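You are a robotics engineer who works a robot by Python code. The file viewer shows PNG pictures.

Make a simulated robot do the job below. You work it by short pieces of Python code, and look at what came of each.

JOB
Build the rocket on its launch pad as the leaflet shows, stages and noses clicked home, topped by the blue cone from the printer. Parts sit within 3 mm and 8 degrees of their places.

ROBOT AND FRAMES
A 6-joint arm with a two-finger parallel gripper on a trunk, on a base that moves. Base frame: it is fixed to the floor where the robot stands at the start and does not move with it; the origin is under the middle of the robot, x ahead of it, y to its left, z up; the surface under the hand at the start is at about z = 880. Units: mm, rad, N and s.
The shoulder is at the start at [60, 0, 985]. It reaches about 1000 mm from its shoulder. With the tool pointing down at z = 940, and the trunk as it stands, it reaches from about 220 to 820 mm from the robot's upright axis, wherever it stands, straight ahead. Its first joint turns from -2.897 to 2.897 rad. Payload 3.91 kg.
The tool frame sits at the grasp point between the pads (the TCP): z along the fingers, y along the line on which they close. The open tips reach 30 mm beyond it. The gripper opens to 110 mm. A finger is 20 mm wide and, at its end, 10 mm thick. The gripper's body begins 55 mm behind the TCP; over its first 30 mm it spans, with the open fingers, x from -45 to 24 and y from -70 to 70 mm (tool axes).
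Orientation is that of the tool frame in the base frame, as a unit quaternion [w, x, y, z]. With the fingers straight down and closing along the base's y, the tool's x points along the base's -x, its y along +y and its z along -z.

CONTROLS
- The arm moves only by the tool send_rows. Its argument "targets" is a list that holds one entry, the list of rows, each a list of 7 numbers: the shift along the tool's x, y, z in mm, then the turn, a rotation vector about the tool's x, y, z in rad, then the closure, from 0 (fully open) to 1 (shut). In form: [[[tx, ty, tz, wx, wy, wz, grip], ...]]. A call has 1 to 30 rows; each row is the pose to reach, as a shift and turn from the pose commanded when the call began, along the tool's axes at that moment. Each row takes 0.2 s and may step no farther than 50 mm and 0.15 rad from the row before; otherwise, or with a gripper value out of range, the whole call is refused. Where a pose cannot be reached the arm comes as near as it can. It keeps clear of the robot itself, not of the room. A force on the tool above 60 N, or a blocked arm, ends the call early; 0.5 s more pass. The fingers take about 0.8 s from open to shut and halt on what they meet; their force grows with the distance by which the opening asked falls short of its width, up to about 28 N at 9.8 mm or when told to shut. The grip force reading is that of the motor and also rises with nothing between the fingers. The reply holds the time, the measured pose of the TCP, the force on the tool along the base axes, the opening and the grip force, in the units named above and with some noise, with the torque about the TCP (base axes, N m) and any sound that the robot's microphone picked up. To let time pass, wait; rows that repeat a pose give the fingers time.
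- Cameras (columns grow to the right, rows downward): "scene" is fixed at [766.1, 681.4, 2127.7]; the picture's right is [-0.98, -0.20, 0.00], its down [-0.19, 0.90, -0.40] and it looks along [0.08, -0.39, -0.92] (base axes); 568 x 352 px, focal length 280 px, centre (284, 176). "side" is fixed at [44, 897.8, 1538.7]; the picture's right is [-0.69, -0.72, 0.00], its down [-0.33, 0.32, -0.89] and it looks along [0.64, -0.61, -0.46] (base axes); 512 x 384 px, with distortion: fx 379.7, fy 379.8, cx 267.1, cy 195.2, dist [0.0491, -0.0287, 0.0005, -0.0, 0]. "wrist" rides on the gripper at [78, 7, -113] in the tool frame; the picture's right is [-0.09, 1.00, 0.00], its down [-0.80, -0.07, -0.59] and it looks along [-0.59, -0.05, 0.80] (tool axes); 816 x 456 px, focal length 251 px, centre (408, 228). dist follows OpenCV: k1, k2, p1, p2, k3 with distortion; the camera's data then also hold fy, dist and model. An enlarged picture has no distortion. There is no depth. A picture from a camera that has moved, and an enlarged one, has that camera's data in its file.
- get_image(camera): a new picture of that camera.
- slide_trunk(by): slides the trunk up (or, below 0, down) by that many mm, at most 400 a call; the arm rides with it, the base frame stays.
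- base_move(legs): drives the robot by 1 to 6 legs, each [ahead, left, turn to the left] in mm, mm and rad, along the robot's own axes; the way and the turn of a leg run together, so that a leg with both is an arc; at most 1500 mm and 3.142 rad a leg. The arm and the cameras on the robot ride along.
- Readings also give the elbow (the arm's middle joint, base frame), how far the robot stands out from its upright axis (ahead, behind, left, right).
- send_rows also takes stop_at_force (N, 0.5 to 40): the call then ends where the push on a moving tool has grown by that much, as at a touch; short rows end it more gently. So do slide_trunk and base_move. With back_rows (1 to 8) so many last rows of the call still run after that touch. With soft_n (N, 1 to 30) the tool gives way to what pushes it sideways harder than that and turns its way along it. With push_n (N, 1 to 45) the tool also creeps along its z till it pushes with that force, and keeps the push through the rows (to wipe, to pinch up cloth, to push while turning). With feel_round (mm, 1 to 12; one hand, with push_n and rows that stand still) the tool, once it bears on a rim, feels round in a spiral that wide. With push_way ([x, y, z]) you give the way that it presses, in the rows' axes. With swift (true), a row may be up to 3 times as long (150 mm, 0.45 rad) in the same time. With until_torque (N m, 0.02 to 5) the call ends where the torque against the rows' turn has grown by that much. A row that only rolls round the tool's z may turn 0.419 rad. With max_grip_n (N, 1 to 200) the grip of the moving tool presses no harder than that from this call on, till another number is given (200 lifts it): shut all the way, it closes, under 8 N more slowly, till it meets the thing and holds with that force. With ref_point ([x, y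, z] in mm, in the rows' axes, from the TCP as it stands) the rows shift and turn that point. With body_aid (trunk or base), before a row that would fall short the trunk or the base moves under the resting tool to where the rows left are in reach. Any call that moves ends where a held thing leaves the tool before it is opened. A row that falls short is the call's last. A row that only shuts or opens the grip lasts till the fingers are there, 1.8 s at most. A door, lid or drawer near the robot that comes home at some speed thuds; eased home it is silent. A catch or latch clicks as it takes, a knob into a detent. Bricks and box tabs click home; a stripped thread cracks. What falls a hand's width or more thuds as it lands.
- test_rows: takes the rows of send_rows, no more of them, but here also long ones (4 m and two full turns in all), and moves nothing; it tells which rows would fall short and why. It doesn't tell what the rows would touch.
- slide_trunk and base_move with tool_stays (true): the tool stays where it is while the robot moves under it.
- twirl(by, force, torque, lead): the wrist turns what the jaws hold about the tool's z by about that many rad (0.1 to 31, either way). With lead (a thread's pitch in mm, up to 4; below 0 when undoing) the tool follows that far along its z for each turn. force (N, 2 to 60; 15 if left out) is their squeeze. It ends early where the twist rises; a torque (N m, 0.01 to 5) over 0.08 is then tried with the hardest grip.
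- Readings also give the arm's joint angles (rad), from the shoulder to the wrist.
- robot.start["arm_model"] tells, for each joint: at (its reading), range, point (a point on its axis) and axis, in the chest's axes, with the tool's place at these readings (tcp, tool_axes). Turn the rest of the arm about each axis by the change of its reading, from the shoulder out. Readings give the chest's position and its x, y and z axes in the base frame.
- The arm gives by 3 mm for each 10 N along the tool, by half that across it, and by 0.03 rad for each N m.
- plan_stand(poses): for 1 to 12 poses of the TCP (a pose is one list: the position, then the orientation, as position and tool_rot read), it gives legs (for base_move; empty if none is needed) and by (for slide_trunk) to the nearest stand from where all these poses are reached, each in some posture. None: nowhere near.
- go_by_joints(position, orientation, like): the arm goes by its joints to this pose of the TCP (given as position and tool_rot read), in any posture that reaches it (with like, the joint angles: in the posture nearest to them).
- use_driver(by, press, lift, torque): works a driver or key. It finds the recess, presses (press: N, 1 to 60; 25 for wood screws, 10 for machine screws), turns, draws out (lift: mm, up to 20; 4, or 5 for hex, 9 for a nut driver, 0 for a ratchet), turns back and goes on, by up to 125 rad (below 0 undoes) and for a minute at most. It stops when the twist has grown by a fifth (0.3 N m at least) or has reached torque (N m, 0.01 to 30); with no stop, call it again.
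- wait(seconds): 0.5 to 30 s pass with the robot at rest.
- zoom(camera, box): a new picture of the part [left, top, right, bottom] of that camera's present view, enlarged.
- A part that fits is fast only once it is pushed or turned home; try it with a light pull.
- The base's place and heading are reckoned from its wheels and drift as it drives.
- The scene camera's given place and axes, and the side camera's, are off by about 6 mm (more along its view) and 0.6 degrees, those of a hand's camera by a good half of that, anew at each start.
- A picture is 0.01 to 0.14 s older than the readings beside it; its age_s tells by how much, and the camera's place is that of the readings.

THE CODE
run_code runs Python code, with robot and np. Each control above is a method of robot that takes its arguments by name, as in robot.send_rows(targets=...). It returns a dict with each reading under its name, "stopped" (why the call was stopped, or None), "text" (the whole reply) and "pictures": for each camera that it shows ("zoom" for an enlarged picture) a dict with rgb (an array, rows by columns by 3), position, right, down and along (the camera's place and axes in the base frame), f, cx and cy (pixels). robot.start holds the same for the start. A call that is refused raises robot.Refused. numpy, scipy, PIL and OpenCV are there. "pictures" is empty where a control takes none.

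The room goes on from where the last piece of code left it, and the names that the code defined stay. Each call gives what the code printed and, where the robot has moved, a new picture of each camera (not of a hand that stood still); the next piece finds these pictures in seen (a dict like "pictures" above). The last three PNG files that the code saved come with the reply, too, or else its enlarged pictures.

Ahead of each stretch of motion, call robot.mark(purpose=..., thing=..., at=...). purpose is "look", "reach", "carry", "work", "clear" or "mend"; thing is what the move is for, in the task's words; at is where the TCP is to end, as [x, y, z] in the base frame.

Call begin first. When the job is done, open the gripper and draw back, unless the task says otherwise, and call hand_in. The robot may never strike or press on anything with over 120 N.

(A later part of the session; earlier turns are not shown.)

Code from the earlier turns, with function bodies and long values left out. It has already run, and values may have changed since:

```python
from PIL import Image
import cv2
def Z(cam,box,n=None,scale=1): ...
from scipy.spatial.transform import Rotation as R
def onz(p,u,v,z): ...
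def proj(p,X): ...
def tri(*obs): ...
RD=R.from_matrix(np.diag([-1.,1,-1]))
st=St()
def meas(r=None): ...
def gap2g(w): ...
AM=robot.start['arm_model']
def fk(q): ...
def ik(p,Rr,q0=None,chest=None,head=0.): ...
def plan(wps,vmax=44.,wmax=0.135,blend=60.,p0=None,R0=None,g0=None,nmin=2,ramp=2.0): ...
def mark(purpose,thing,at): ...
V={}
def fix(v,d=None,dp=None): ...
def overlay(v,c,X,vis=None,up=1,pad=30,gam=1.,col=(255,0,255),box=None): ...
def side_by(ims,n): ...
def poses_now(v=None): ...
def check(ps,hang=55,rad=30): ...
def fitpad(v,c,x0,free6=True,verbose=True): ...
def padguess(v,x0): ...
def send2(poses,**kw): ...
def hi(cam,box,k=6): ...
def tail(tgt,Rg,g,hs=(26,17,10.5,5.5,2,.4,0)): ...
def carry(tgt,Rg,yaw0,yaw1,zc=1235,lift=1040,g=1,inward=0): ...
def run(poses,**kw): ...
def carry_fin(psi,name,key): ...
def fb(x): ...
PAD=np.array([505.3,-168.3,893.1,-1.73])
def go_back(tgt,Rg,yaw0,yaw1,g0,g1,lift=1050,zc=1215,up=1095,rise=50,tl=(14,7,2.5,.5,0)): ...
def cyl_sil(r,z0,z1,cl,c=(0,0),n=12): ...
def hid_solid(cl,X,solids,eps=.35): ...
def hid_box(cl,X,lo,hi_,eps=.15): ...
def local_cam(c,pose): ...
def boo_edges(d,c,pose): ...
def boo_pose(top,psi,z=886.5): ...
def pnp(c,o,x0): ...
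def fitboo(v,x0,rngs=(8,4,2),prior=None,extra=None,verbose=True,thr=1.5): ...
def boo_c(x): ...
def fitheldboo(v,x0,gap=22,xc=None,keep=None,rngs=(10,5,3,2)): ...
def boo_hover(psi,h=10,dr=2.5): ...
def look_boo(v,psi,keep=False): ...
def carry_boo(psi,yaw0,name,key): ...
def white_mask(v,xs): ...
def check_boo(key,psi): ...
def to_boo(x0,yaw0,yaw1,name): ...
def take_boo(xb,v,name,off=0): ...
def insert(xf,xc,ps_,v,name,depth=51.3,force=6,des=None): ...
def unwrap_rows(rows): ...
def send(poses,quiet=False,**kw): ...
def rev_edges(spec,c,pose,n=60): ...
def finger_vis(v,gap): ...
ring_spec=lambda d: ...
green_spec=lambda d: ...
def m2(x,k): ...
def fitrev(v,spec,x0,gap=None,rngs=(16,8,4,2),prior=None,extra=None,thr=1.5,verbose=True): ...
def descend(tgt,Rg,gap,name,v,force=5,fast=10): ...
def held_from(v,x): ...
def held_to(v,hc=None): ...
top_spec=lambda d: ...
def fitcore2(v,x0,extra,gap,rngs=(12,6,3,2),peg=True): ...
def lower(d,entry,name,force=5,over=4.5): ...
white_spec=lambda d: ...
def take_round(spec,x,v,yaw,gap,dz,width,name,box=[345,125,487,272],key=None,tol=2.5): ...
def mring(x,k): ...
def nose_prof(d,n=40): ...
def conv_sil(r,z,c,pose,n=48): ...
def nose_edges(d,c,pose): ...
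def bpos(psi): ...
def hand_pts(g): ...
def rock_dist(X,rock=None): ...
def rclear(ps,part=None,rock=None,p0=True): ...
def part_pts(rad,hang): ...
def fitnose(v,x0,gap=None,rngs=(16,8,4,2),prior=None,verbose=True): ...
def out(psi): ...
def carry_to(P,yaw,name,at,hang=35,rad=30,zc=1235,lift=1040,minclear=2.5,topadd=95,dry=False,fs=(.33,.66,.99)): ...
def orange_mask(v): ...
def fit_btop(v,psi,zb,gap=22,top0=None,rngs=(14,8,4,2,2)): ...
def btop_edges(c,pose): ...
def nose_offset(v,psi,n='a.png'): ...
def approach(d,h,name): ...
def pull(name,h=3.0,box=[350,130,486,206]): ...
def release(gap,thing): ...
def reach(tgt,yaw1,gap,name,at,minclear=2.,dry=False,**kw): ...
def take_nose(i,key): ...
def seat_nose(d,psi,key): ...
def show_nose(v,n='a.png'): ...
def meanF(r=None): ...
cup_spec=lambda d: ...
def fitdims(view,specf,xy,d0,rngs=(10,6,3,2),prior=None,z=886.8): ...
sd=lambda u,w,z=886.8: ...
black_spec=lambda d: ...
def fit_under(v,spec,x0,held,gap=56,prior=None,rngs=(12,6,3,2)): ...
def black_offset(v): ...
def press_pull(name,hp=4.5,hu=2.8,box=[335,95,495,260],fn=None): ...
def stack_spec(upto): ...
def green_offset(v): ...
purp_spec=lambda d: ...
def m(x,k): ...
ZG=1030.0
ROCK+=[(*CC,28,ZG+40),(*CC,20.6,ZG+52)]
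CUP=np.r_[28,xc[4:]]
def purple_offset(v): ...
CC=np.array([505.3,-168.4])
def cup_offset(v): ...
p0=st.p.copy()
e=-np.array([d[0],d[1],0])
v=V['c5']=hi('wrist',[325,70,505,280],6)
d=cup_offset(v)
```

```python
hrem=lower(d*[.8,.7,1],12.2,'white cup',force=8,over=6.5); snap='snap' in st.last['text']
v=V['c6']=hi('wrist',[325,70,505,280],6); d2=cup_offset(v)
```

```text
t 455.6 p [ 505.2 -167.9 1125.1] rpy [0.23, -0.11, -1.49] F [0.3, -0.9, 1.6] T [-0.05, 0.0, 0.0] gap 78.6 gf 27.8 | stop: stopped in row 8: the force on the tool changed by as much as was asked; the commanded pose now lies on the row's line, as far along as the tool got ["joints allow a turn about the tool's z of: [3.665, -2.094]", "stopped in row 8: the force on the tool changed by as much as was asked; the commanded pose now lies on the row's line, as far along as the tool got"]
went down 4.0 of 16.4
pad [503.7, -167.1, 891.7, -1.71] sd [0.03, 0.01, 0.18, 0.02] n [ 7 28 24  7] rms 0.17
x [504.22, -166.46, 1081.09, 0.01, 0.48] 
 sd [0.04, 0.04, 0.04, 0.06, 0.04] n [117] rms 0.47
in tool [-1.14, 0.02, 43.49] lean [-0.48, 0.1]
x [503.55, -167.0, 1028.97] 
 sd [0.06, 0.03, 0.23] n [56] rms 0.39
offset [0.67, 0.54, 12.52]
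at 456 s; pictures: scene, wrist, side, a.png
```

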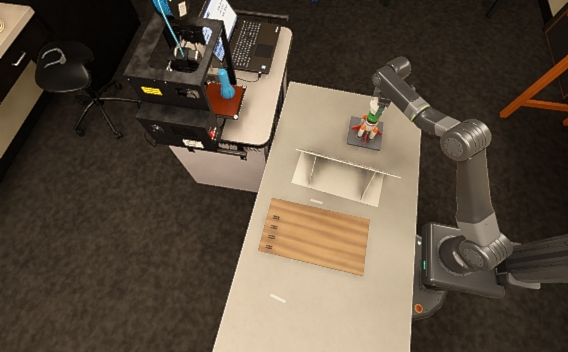

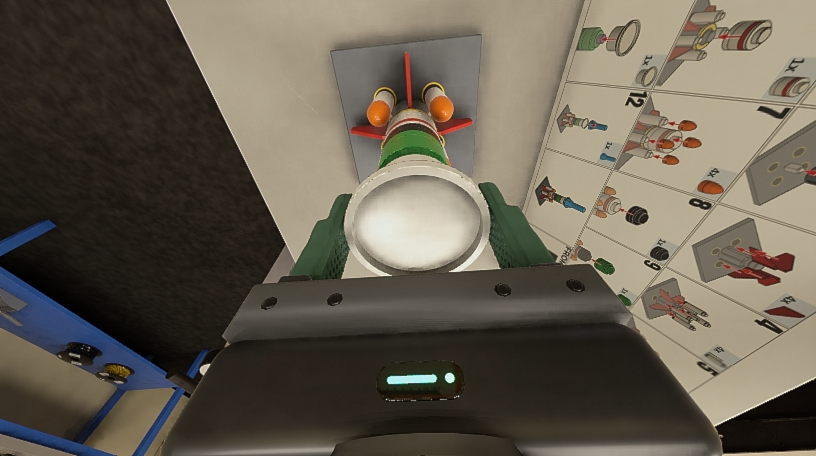

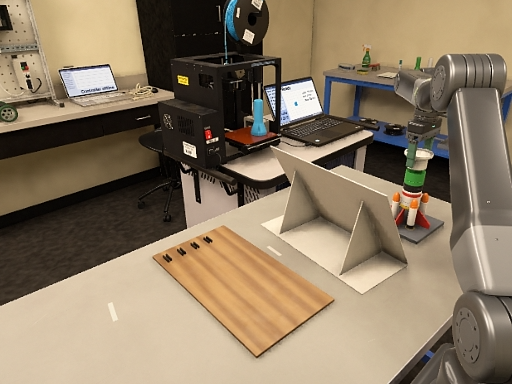

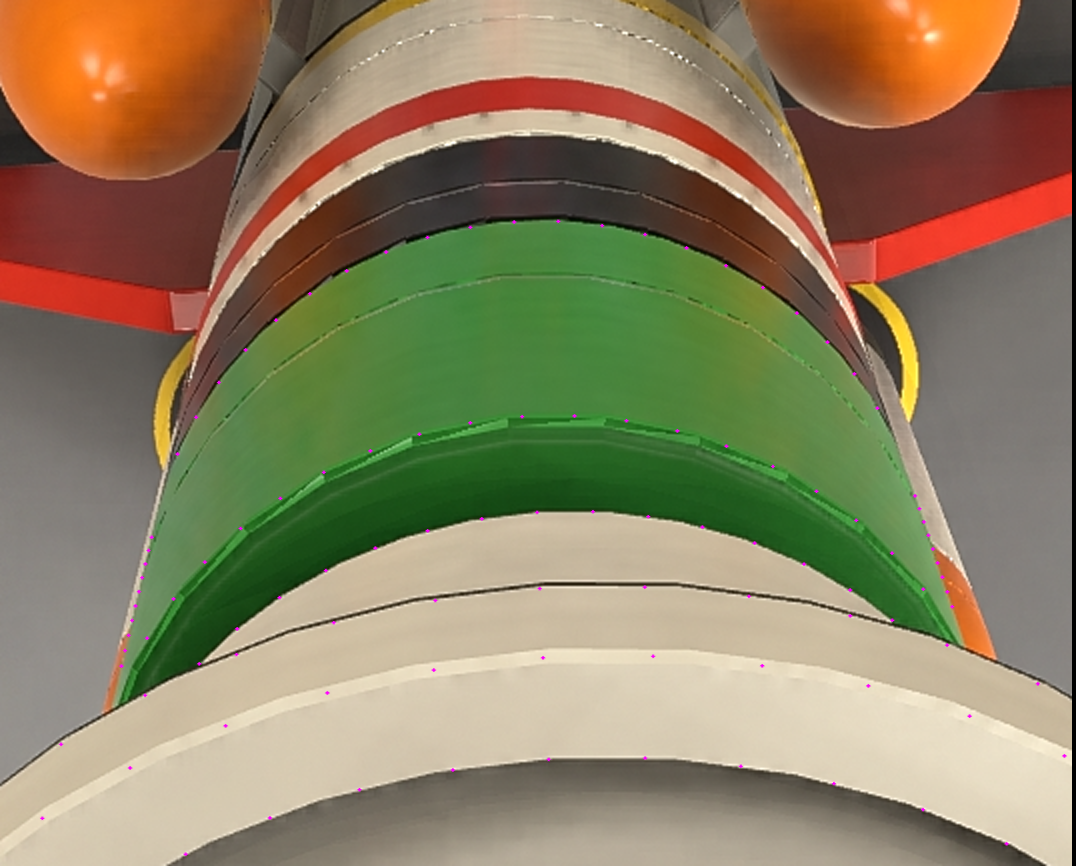

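```python
p0=st.p.copy(); e=-np.array([d2[0],d2[1],0])*1.15; mark('work','white cup',meas()[0]+e-[0,0,12.5])
ps=[(p0+e*.5+[0,0,.2],st.R,1),(p0+e+[0,0,.2],st.R,1),(p0+e,st.R,1)]+[(p0+e-[0,0,h],st.R,1) for h in (1,2,3.5,5.5,8,10,11.5,13,14.5,16,17.5,19)]
r=send2(ps,stop_at_force=7)
v=V['c7']=hi('wrist',[325,70,505,280],6); d2=cup_offset(v)
```

```text
t 457.8 p [ 505.3 -167.9 1124.8] rpy [-0.11, -0.0, -1.49] F [0.1, -0.2, 0.0] T [-0.02, 0.01, -0.01] gap 78.6 gf 28.1 | stop: stopped in row 9: the force on the tool changed by as much as was asked; the commanded pose now lies on the row's line, as far along as the tool got ["joints allow a turn about the tool's z of: [3.665, -2.094]", "stopped in row 9: the force on the tool changed by as much as was asked; the commanded pose now lies on the row's line, as far along as the tool got"]
pad [504.83, -168.21, 893.87, -1.72] sd [0.02, 0.01, 0.18, 0.02] n [ 8 28 24  7] rms 0.16
x [505.28, -168.25, 1082.96, -0.24, 0.91] 
 sd [0.04, 0.04, 0.04, 0.06, 0.04] n [118] rms 0.46
in tool [-0.92, 0.01, 43.49] lean [-0.79, 0.12]
x [504.74, -168.44, 1031.12] 
 sd [0.07, 0.03, 0.24] n [55] rms 0.41
offset [0.54, 0.19, 12.24]
at 458 s; pictures: scene, wrist, side, a.png
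```

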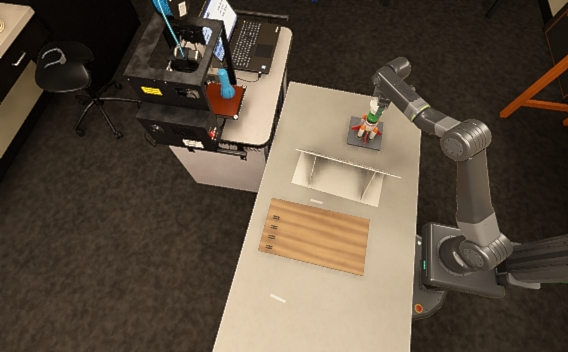

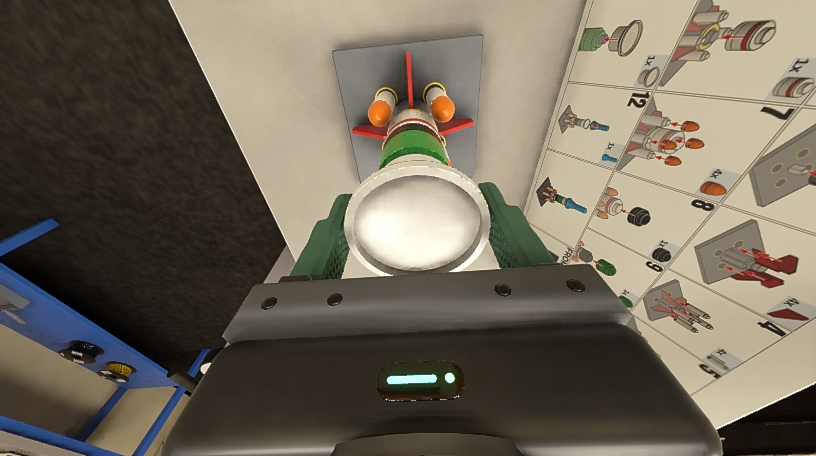

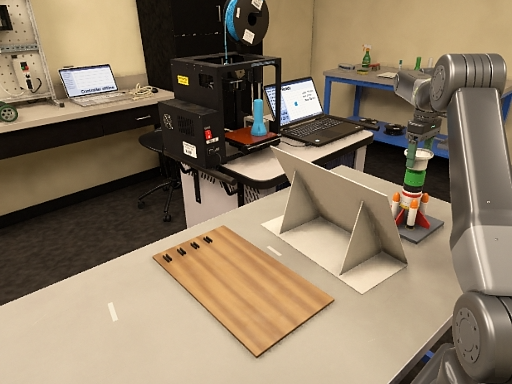

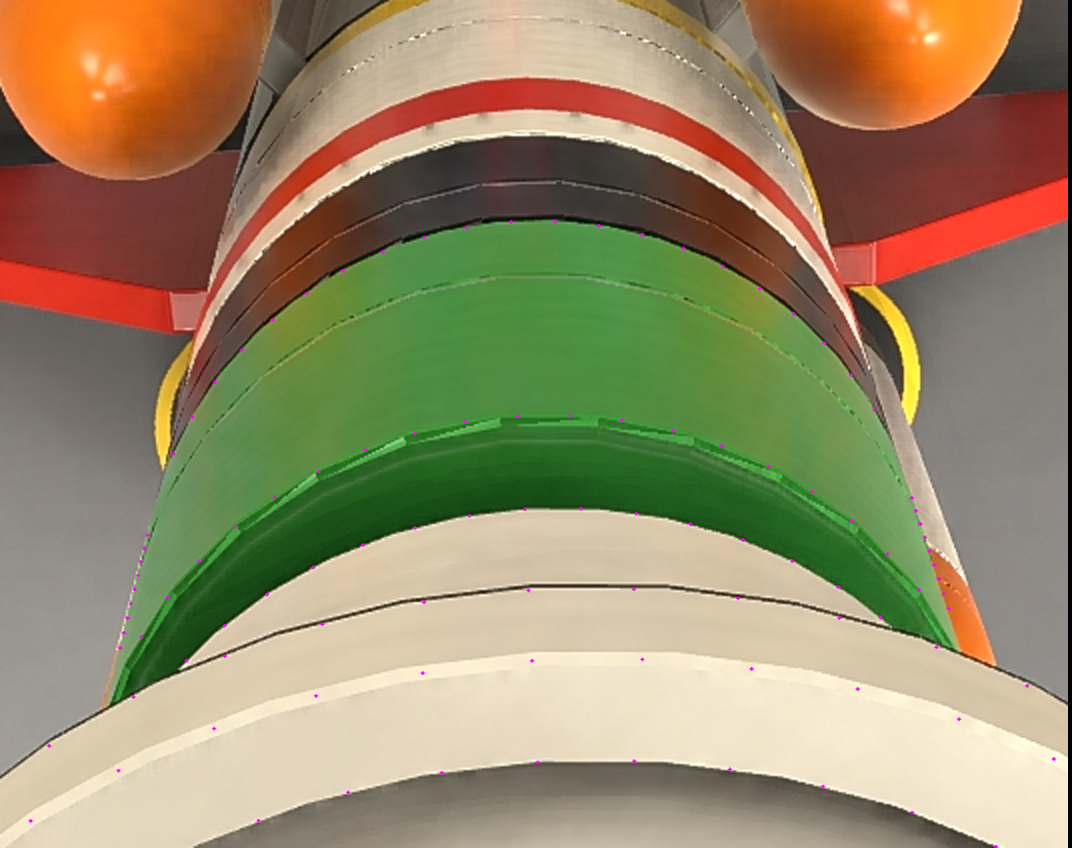

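```python
p0=st.p.copy(); e=np.array([-1.2,-.25,0]); mark('work','white cup',meas()[0]+e-[0,0,12.2])
ps=[(p0+e*.5+[0,0,.3],st.R,1),(p0+e+[0,0,.3],st.R,1),(p0+e,st.R,1)]+[(p0+e-[0,0,h],st.R,1) for h in (.8,1.6,2.6,4,6,8,10,11.5,13,14.5,16,17.5,19)]
r=send2(ps,stop_at_force=6)
v=V['c8']=hi('wrist',[325,70,505,280],6); d2=cup_offset(v)
```

```text
t 461.1 p [ 504.2 -168.4 1113.6] rpy [0.23, -0.23, -1.6] F [0.5, 0.2, 1.6] T [0.1, -0.04, 0.02] gap 78.6 gf 27.6 | stop: stopped in row 14: the force on the tool changed by as much as was asked; the commanded pose now lies on the row's line, as far along as the tool got ["joints allow a turn about the tool's z of: [3.665, -2.094]", 'heard: snap', "stopped in row 14: the force on the tool changed by as much as was asked; the commanded pose now lies on the row's line, as far along as the tool got"]
pad [505.52, -166.26, 892.4, -1.76] sd [0.03, 0.01, 0.17, 0.02] n [ 7 28 24  7] rms 0.15
x [505.04, -167.29, 1070.03, 0.28, -0.04] 
 sd [0.04, 0.04, 0.04, 0.06, 0.04] n [115] rms 0.47
in tool [-1.33, 0.05, 43.49] lean [-0.22, 0.06]
x [505.17, -167.11, 1029.63] 
 sd [0.08, 0.04, 0.28] n [29] rms 0.26
offset [-0.13, -0.18, 0.79]
at 461 s; pictures: scene, wrist, side, a.png
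```

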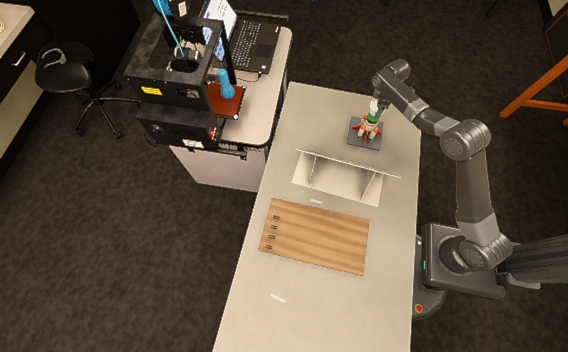

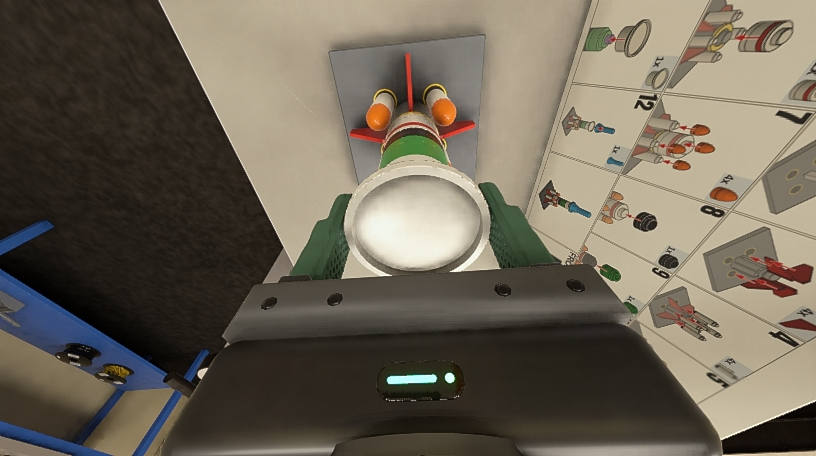

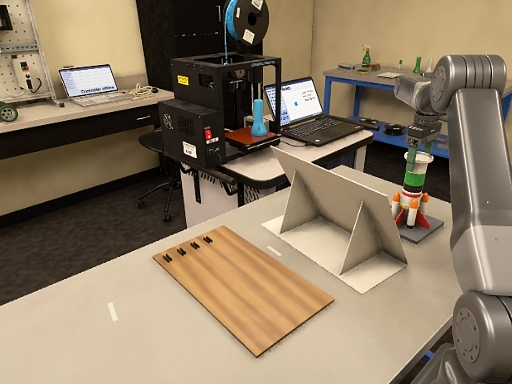

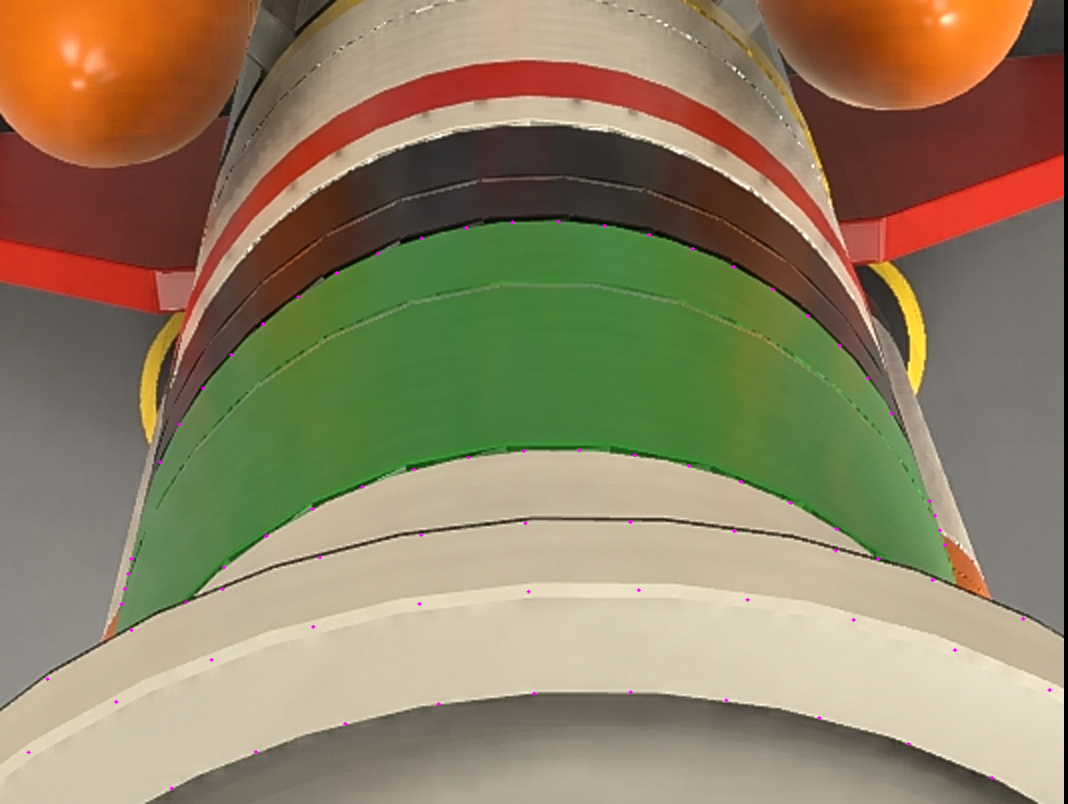

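```python
pull('white cup',3.0); print(meanF())
v2=hi('wrist',[325,70,505,280],6); cup_offset(v2)
side_by([cv2.resize(w['rgb'][290:590,380:680],None,fx=2,fy=2,interpolation=cv2.INTER_CUBIC) for w in (V['c8'],v2)],'a.png')
V['sdP']=Z('side',[180,40,340,160],'b.png',2.5)
V['scP']=Z('scene',[130,0,330,160],'c.png',2.5)
```

```text
t 462.0 p [ 504.4 -167.9 1115.7] rpy [0.23, -0.23, -1.6] F [0.2, 0.1, -3.9] T [-0.03, -0.06, -0.01] gap 78.6 gf 28.3 | stop: None ['mean force: [0.32, -0.18, -3.73]', "joints allow a turn about the tool's z of: [3.665, -2.094]"]
[ 0.3 -0.2 -3.7]
pad [506.16, -168.14, 892.67, -1.77] sd [0.03, 0.01, 0.17, 0.02] n [ 7 29 24  6] rms 0.15
x [505.48, -168.6, 1071.97, 0.03, -0.07] 
 sd [0.04, 0.04, 0.04, 0.06, 0.04] n [117] rms 0.46
in tool [-1.35, 0.04, 43.5] lean [-0.21, 0.07]
x [505.97, -168.56, 1030.25] 
 sd [0.09, 0.04, 0.3] n [30] rms 0.48
offset [-0.49, -0.03, 2.12]
at 462 s; pictures: scene, wrist, side, a.png, b.png, c.png
```

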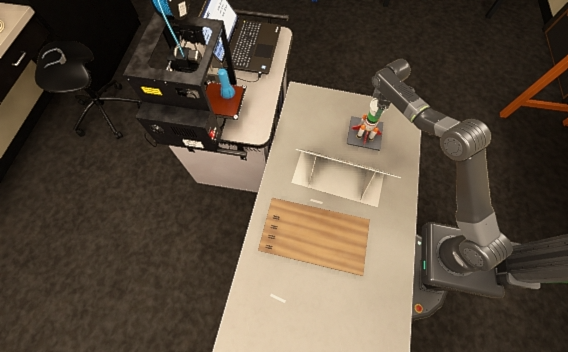

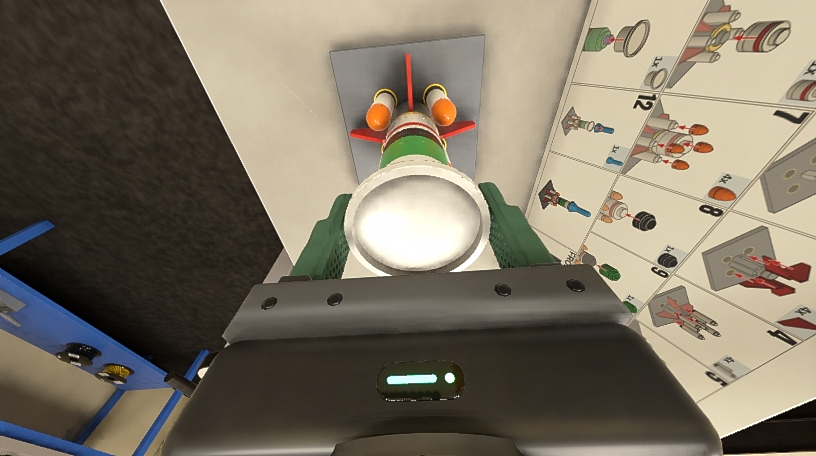

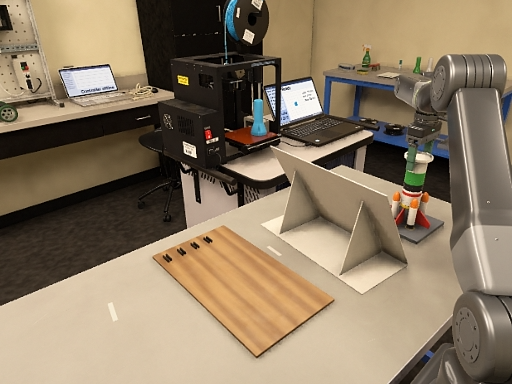

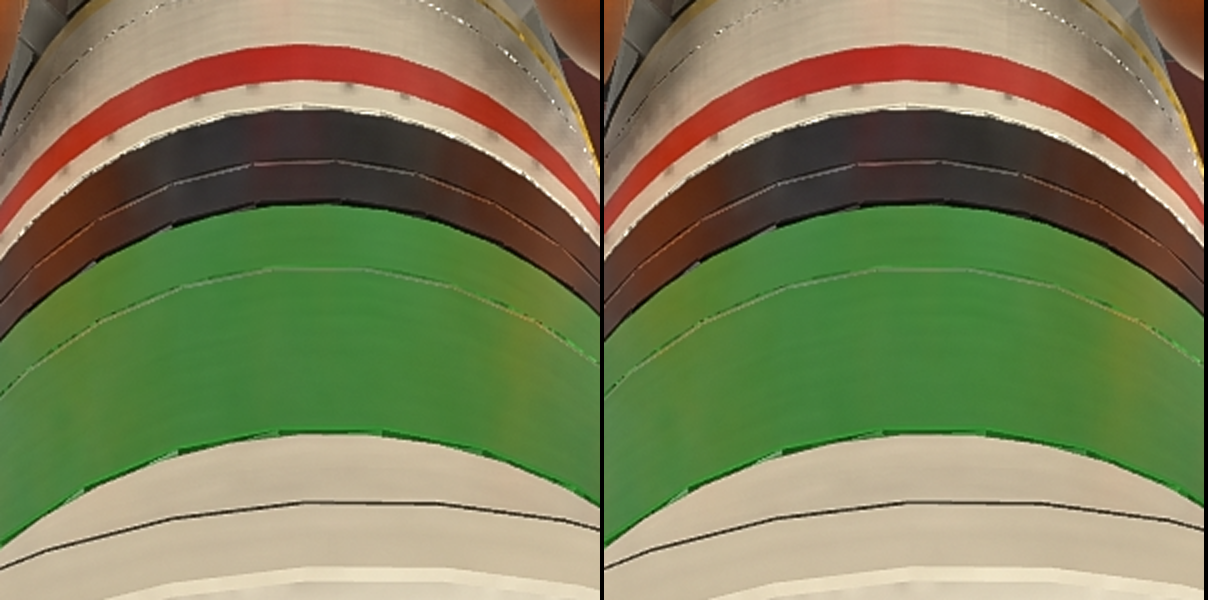

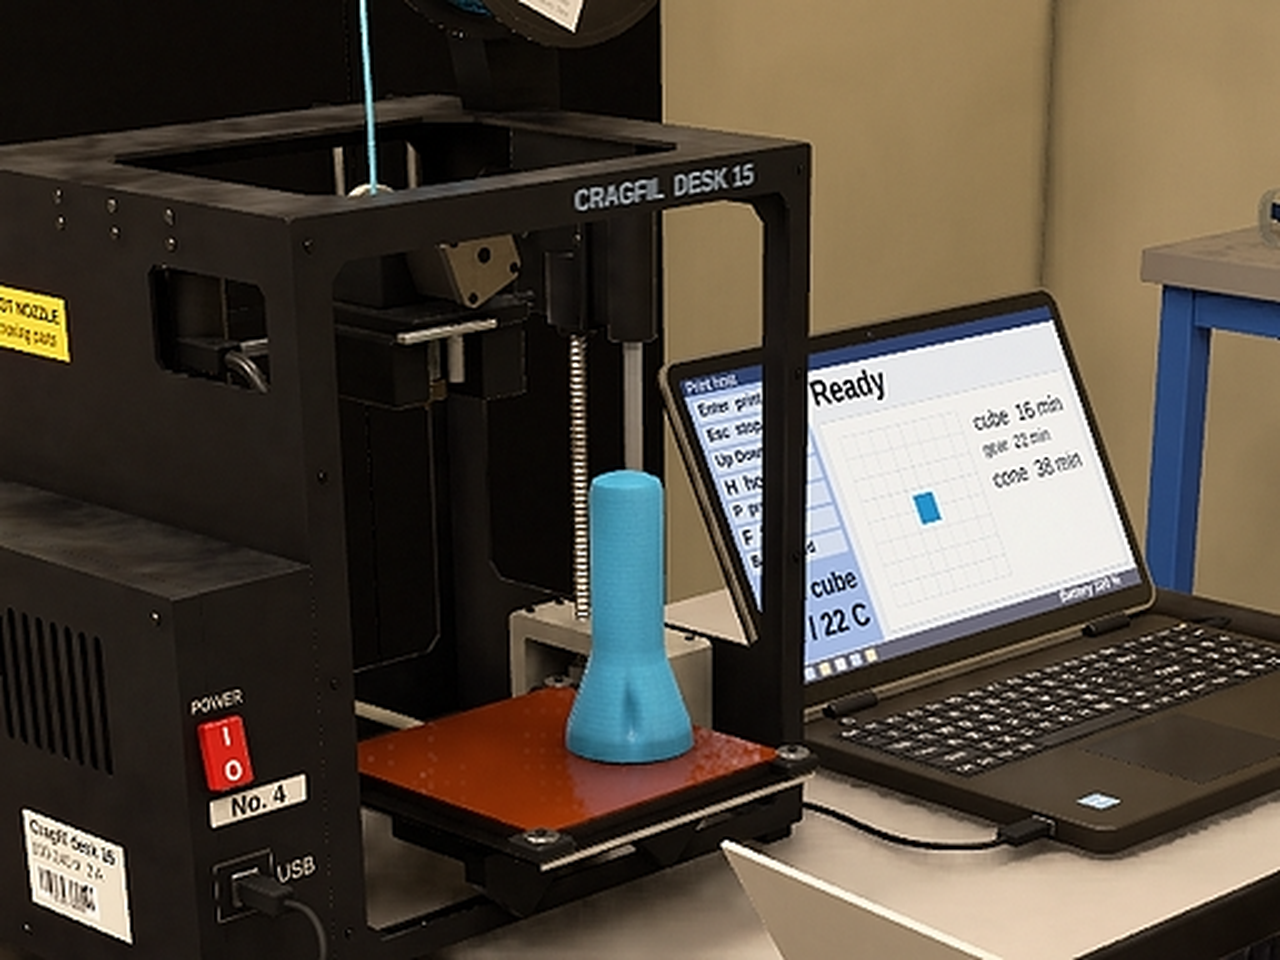

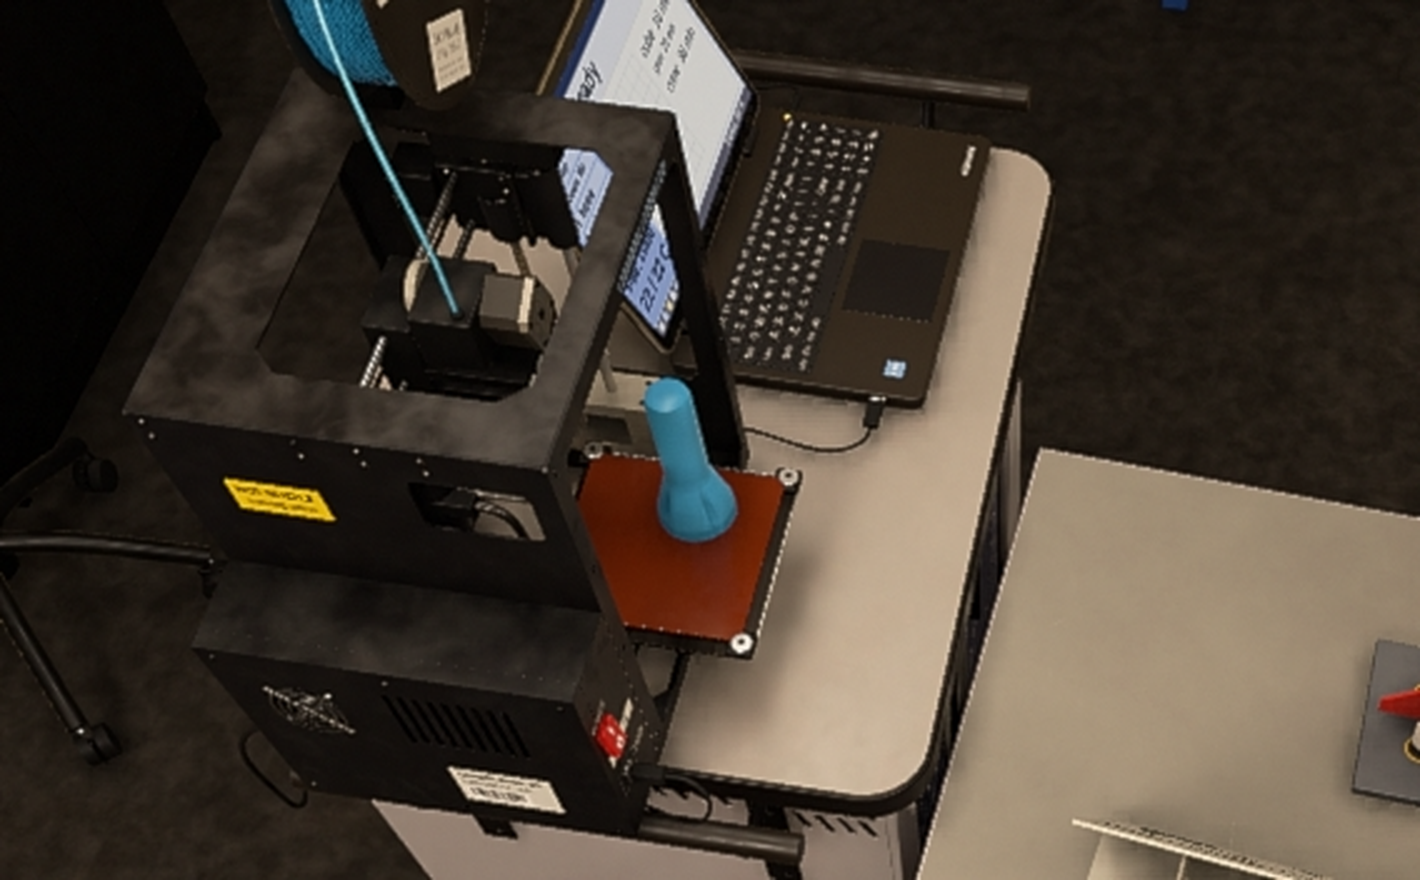

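```python
a,b=V['sdP'],V['scP']
pts={'frame top -y':((808,143),(672,113)),'frame top +y':((297,221),(552,470)),'cone top':((627,475),(667,392)),'washer -y':((793,753),(789,477)),'washer +y':((541,838),(741,643)),
 'switch':((225,755),(612,738)),'laptop front +y':((1118,848),(922,403)),'post foot -y':((803,812),(748,462)),'box top front':((175,600),(575,705))}
G={}
for k,(p,q) in pts.items():
    X,e=tri((a,p[0]/2.5,p[1]/2.5),(b,q[0]/2.5,q[1]/2.5)); G[k]=X; print(k,np.round(X),e)
sc=robot.get_image(camera='scene')['pictures']['scene']; sdv=robot.get_image(camera='side')['pictures']['side']
for k,(u,w,z) in {'table c1':(289,82,881),'table c2':(423,104,881)}.items(): print(k,np.round(onz(sc,u,w,z)))
zc_=G['laptop front +y'][2]-15
for k,(u,w,z) in {'cart front -y':(1052,190,zc_),'cart corner':(1015,150,zc_),'cart front +y':(925,760,zc_),'handle end':(1028,98,zc_),'blue leg':(1175,5,0)}.items(): print(k,np.round(onz(b,u/2.5,w/2.5,z)))
Z('scene',[270,0,568,185],'a.png',2.5); Z('side',[300,30,512,189],'b.png',2.5)
```

```text
frame top -y [1233. -320. 1309.] [2.8, 2.8]
frame top +y [1212.   33. 1311.] [2.0, 2.0]
cone top [1230. -185. 1157.] [1.7, 1.7]
washer -y [1161. -242. 1008.] [1.9, 1.9]
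washer +y [1155.  -55. 1008.] [1.3, 1.3]
switch [1208.   96. 1074.] [1.7, 1.7]
laptop front +y [1082. -430.  926.] [3.0, 3.0]
post foot -y [1229. -315.  937.] [6.2, 6.2]
box top front [1211.  117. 1152.] [2.5, 2.5]
table c1 [ 967. -429.  881.]
table c2 [ 219. -427.  881.]
cart front -y [1015. -768.  911.]
cart corner [1068. -822.  911.]
cart front +y [989. -28. 911.]
handle end [1070. -907.  911.]
blue leg [ 1055. -2431.     0.]
at 462 s; pictures: a.png, b.png
```

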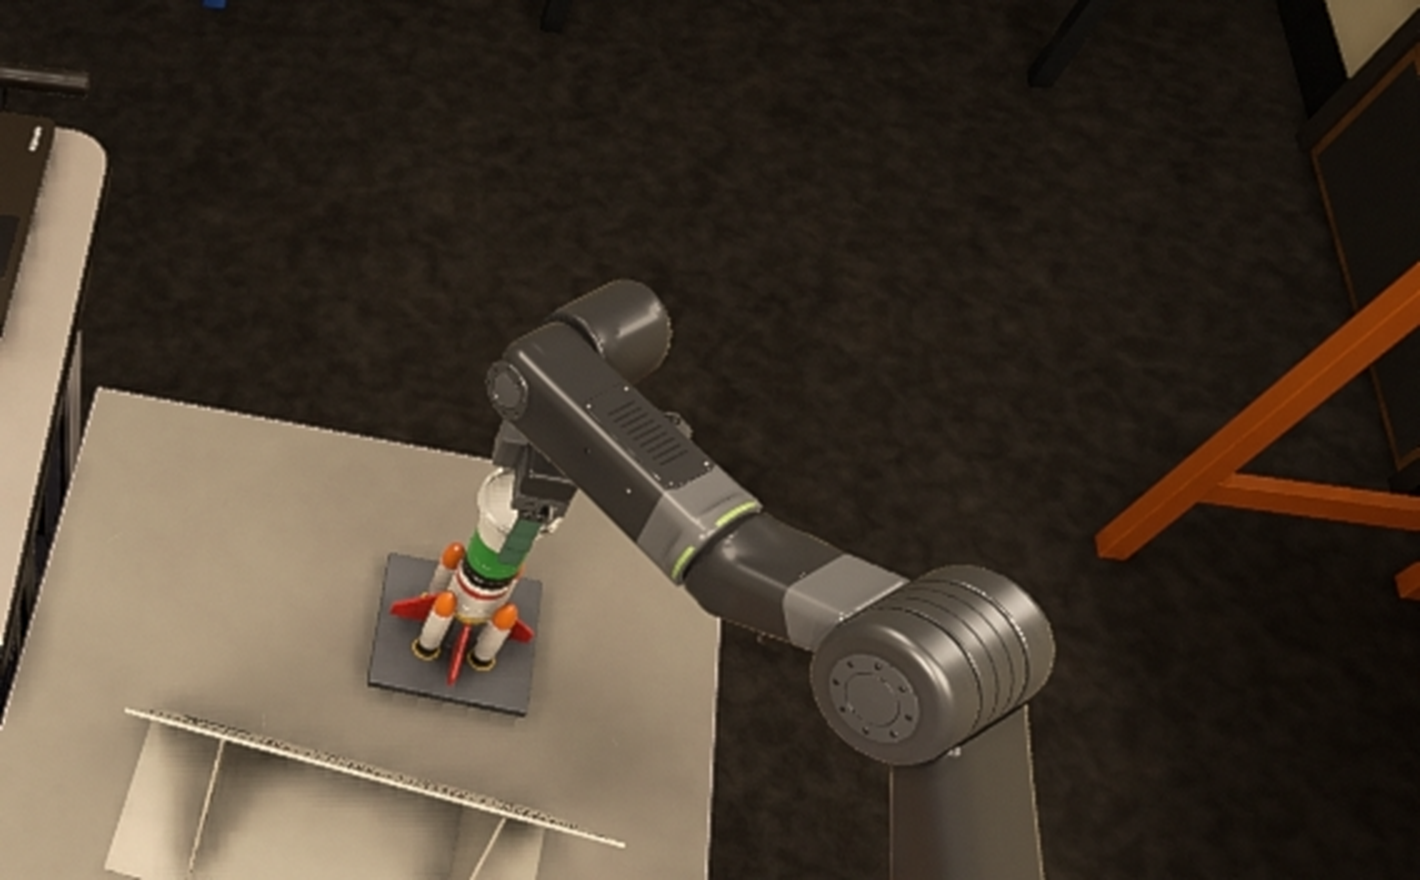

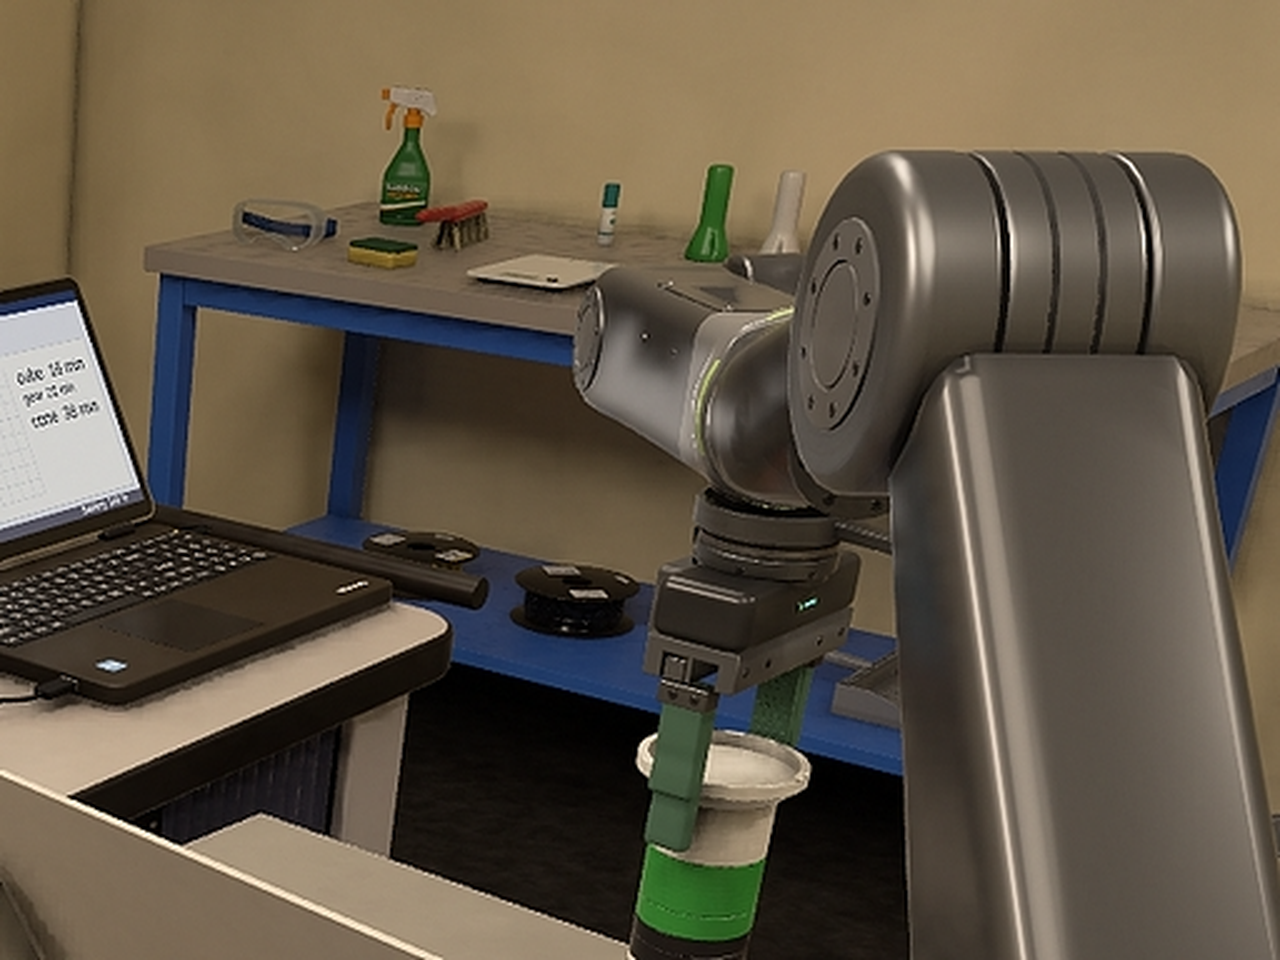

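```python
zz=robot.zoom(camera='scene',box=[270,0,568,185])['pictures']['zoom']
for k,(u,w) in {'easel foot':(1113,552),'easel foot2':(1410,595),'black leg':(1045,80),'black leg2':(553,25),'board':(1300,135)}.items(): print(k,np.round(onz(zz,u/2.5,w/2.5,0)))
def tilt(az,th): return R.from_euler('z',az,degrees=True)*R.from_euler('y',-th,degrees=True)*RD
print(tilt(0,30).as_matrix())
def R2q(Rr): x,y,z,w=Rr.as_quat(); return [w,x,y,z]
CONE=np.array([1231.,-186,1009])
print(robot.plan_stand(poses=[[*(CONE+[0,0,105]),*R2q(tilt(10,30))],[505,-168,1215,*R2q(tilt(100,30))]])['text'])
print(st.last['text'])
```

```text
easel foot [ -888. -1221.     0.]
easel foot2 [-1428. -1233.     0.]
black leg [ -871. -2561.     0.]
black leg2 [  256. -2521.     0.]
board [-1421. -2491.     0.]
[[-0.9  0.   0.5]
 [ 0.   1.   0. ]
 [-0.5  0.  -0.9]]
legs: [[675.0, -1125.0, 0.0]]
by: 0.0
t: 462.0
position: [504.4, -167.9, 1115.7]
tool_rot: [0.002, 0.014, 1.0, 0.002]
force: [0.2, 0.1, -3.9]
mean force: [0.32, -0.18, -3.73]
torque: [-0.03, -0.06, -0.01]
finger_gap: 78.6
grasp_force: 28.3
joint angles: [0.833, 0.977, 0.0, 0.66, 0.003, 1.503, -0.805]
elbow: [310.1, 139.7, 1394.4]
joints allow a turn about the tool's z of: [3.665, -2.094]
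trunk travel left (down, up): [-530.0, 10.0]
robot x, y, heading: [26.2, 384.1, 0.0]
stands out: [570.0, 280.0, 280.0, 609.0]
chest position: [29.3, 379.4, 1114.3]
chest axes: [[1.0, 0.0024, -0.0013], [-0.0024, 1.0, 0.0022], [0.0014, -0.0022, 1.0]]
at 462 s; pictures: scene, wrist, side, 1194_zoom.png
```

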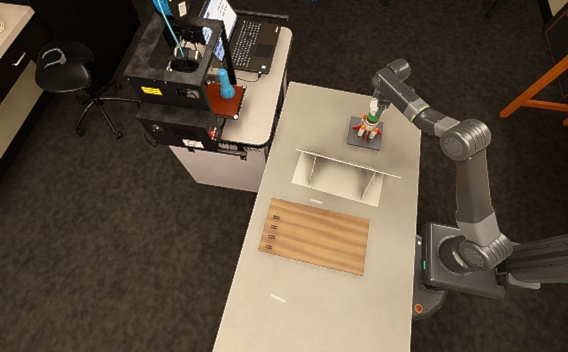

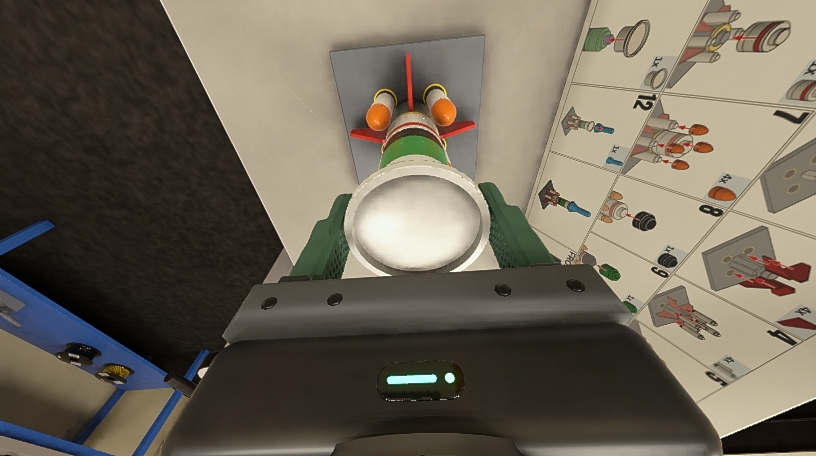

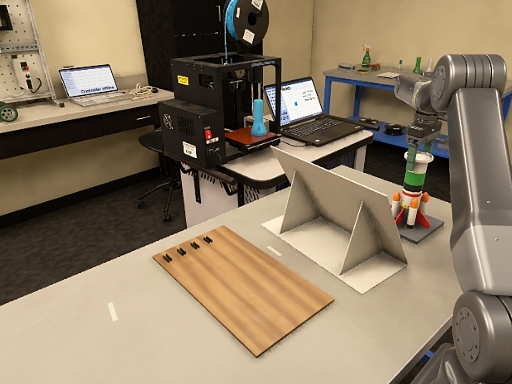

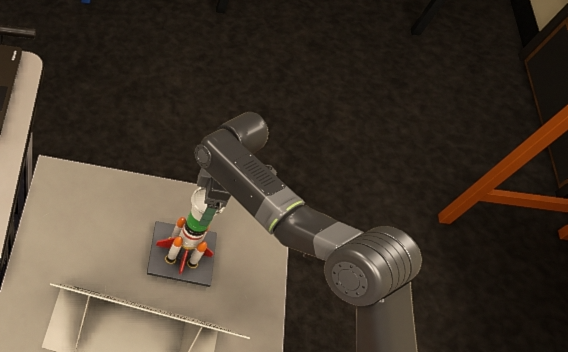

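```python
print(np.round(np.array(AM['range']),2).tolist()); a_,b_,pts_=fk(st.last['joint angles']); print(np.round(pts_),np.round(a_))
q0=np.array([0.7,0.9,0,0.7,0,1.4,-0.7])
for bx,by,hd in [(666,-800,90),(670,-770,90),(680,-760,60),(640,-780,60),(680,-750,45)]:
    ch=np.array([bx,by,1114.5]); h=np.radians(hd); print('stand',bx,by,hd)
    for nm,p,Rr in [('grasp',CONE+[0,0,105],tilt(10,30)),('grasp20',CONE+[0,0,105],tilt(25,30)),('hover',CONE+[-130,-20,190],tilt(10,30)),('place',np.array([505,-168,1215]),tilt(100,30)),('place hi',np.array([505,-168,1275]),tilt(100,30))]:
        az=np.arctan2(p[1]-by,p[0]-bx)-h; q=q0.copy(); q[0]=-az; q[6]=0
        q,e=ik(p,Rr,q,ch,h); print('  ',nm,np.round(q,2).tolist(),round(e,1))
```

```text
[[-2.86, 2.86], [-1.47, 2.06], [0.0, 0.0], [0.03, 2.65], [-2.86, 2.86], [-2.01, 2.01], [-3.0, 3.0]]
[[  60.    0. -180.]
 [  60.    0.    0.]
 [ 132.  -79.   72.]
 [ 281. -243.  282.]
 [ 356. -325.  225.]
 [ 472. -550.  209.]
 [ 472. -550.  139.]] [ 472. -550.    4.]
stand 666 -800 90
   grasp [0.63, 1.07, 0.0, 0.63, -0.4, 1.08, 0.9] 0.0
   grasp20 [0.66, 1.03, 0.0, 0.7, -0.28, 0.96, 0.59] 0.0
   hover [0.48, 0.77, 0.0, 0.98, -0.46, 1.1, 1.06] 0.0
   place [-0.42, 0.47, 0.0, 1.36, -0.17, 0.81, 0.34] 0.0
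   place hi [-0.42, 0.43, 0.0, 1.23, -0.15, 0.97, 0.3] 0.0
stand 670 -770 90
   grasp [0.65, 1.0, 0.0, 0.78, -0.41, 1.0, 0.91] 0.0
   grasp20 [0.68, 0.96, 0.0, 0.83, -0.29, 0.89, 0.58] 0.0
   hover [0.5, 0.7, 0.0, 1.09, -0.47, 1.05, 1.07] 0.0
   place [-0.46, 0.41, 0.0, 1.44, -0.2, 0.79, 0.39] 0.0
   place hi [-0.46, 0.37, 0.0, 1.32, -0.17, 0.95, 0.35] 0.0
stand 680 -760 60
   grasp [0.08, 0.93, 0.0, 0.92, -0.45, 0.95, 0.99] 0.0
   grasp20 [0.11, 0.89, 0.0, 0.97, -0.33, 0.84, 0.67] 0.0
   hover [-0.08, 0.65, 0.0, 1.19, -0.49, 1.05, 1.15] 0.0
   place [-1.06, 0.44, 0.0, 1.42, -0.25, 0.81, 0.49] 0.0
   place hi [-1.06, 0.4, 0.0, 1.29, -0.22, 0.97, 0.44] 0.0
stand 640 -780 60
   grasp [0.11, 1.04, 0.0, 0.7, -0.41, 1.04, 0.91] 0.0
   grasp20 [0.14, 1.0, 0.0, 0.76, -0.29, 0.93, 0.59] 0.0
   hover [-0.04, 0.74, 0.0, 1.03, -0.46, 1.08, 1.07] 0.0
   place [-0.97, 0.45, 0.0, 1.39, -0.18, 0.8, 0.36] 0.0
   place hi [-0.97, 0.41, 0.0, 1.27, -0.16, 0.96, 0.33] 0.0
stand 680 -750 45
   grasp [-0.19, 0.91, 0.0, 0.96, -0.46, 0.94, 1.02] 0.0
   grasp20 [-0.17, 0.87, 0.0, 1.01, -0.34, 0.82, 0.69] 0.0
   hover [-0.37, 0.63, 0.0, 1.21, -0.5, 1.04, 1.18] 0.0
   place [-1.34, 0.45, 0.0, 1.4, -0.26, 0.82, 0.51] 0.0
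   place hi [-1.34, 0.41, 0.0, 1.28, -0.23, 0.98, 0.47] 0.0
at 462 s; pictures: none, as the robot has not moved
```

```python
ROCK=[r for r in ROCK]+[(*CC,40,1116.7)]
release(95,'white cup')
p=st.p.copy(); Rt_=tilt(-60,30); tgt=np.array([481.,34,1275])
ps=plan([(p+[0,0,75],st.R,st.g),(p+[-3,25,125],tilt(-12,6),gap2g(85)),(tgt,Rt_,gap2g(66))],blend=70)
o=check(ps,30,12); rc=rclear(ps); print(rc)
assert o[:,0].max()<1 and o[:,1].min()>40 and rc.min()>4
mark('clear','white cup',tgt); r=run(ps); poses_now()
```

```text
t 462.9 p [ 504.1 -168.1 1115.2] rpy [0.23, -0.23, -1.6] F [0.1, 0.6, 0.6] T [0.0, 0.01, -0.01] gap 94.4 gf 0.0 | stop: None ["joints allow a turn about the tool's z of: [3.665, -2.094]"]
rows 12 ikerr 0.0 hand-leaflet 155 arm-leaflet 165 maxdq 0.22 q4min 0.52 q6max 1.67 q7 -0.80..0.66
[  6.6   6.6  26.2  64.2  88.4  98.6 105.3 116.7 132.1 150.6 170.2 183.7]
t 467.0 p [ 481.9   36.1 1274.8] rpy [0.12, -29.81, -60.17] F [-0.2, -0.6, 0.2] T [0.0, 0.0, -0.01] gap 65.3 gf 0.1 | stop: None ["joints allow a turn about the tool's z of: [2.269, -3.665]"]
cmd [481.0, 34.0, 1275.0] [0.0, -30.0, -60.0] | cam [481.53, 36.68, 1272.85] [0.09, -29.9, -60.14] | tcp [ 481.9   36.1 1274.8] [0.12, -29.81, -60.17] | fk [ 482.7   36.  1274.3] [0.13, -29.9, -60.13]
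at 467 s; pictures: scene, wrist, side
```

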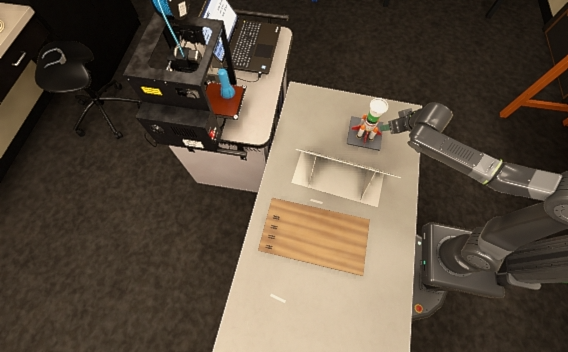

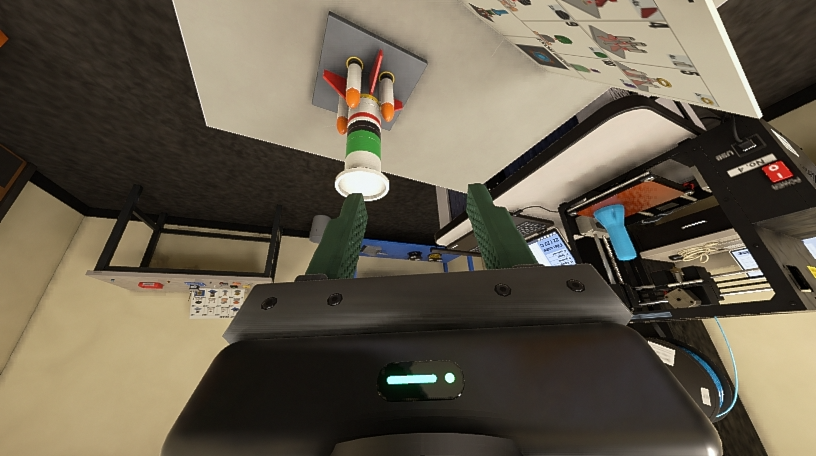

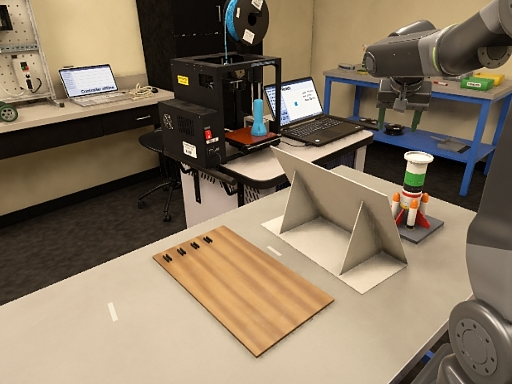

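```python
v=V['pr1']=hi('wrist',[545,150,816,335],6); Image.fromarray(v['rgb'][::-1,::-1]).save('a.png')
v2=V['rk1']=hi('wrist',[300,5,440,210],6); Image.fromarray(v2['rgb'][::-1,::-1]).save('b.png')
V['sdC']=Z('side',[236,94,284,142],'c.png',2); V['scC']=Z('scene',[204,62,252,106])
```

```text
at 467 s; pictures: a.png, b.png, c.png
```

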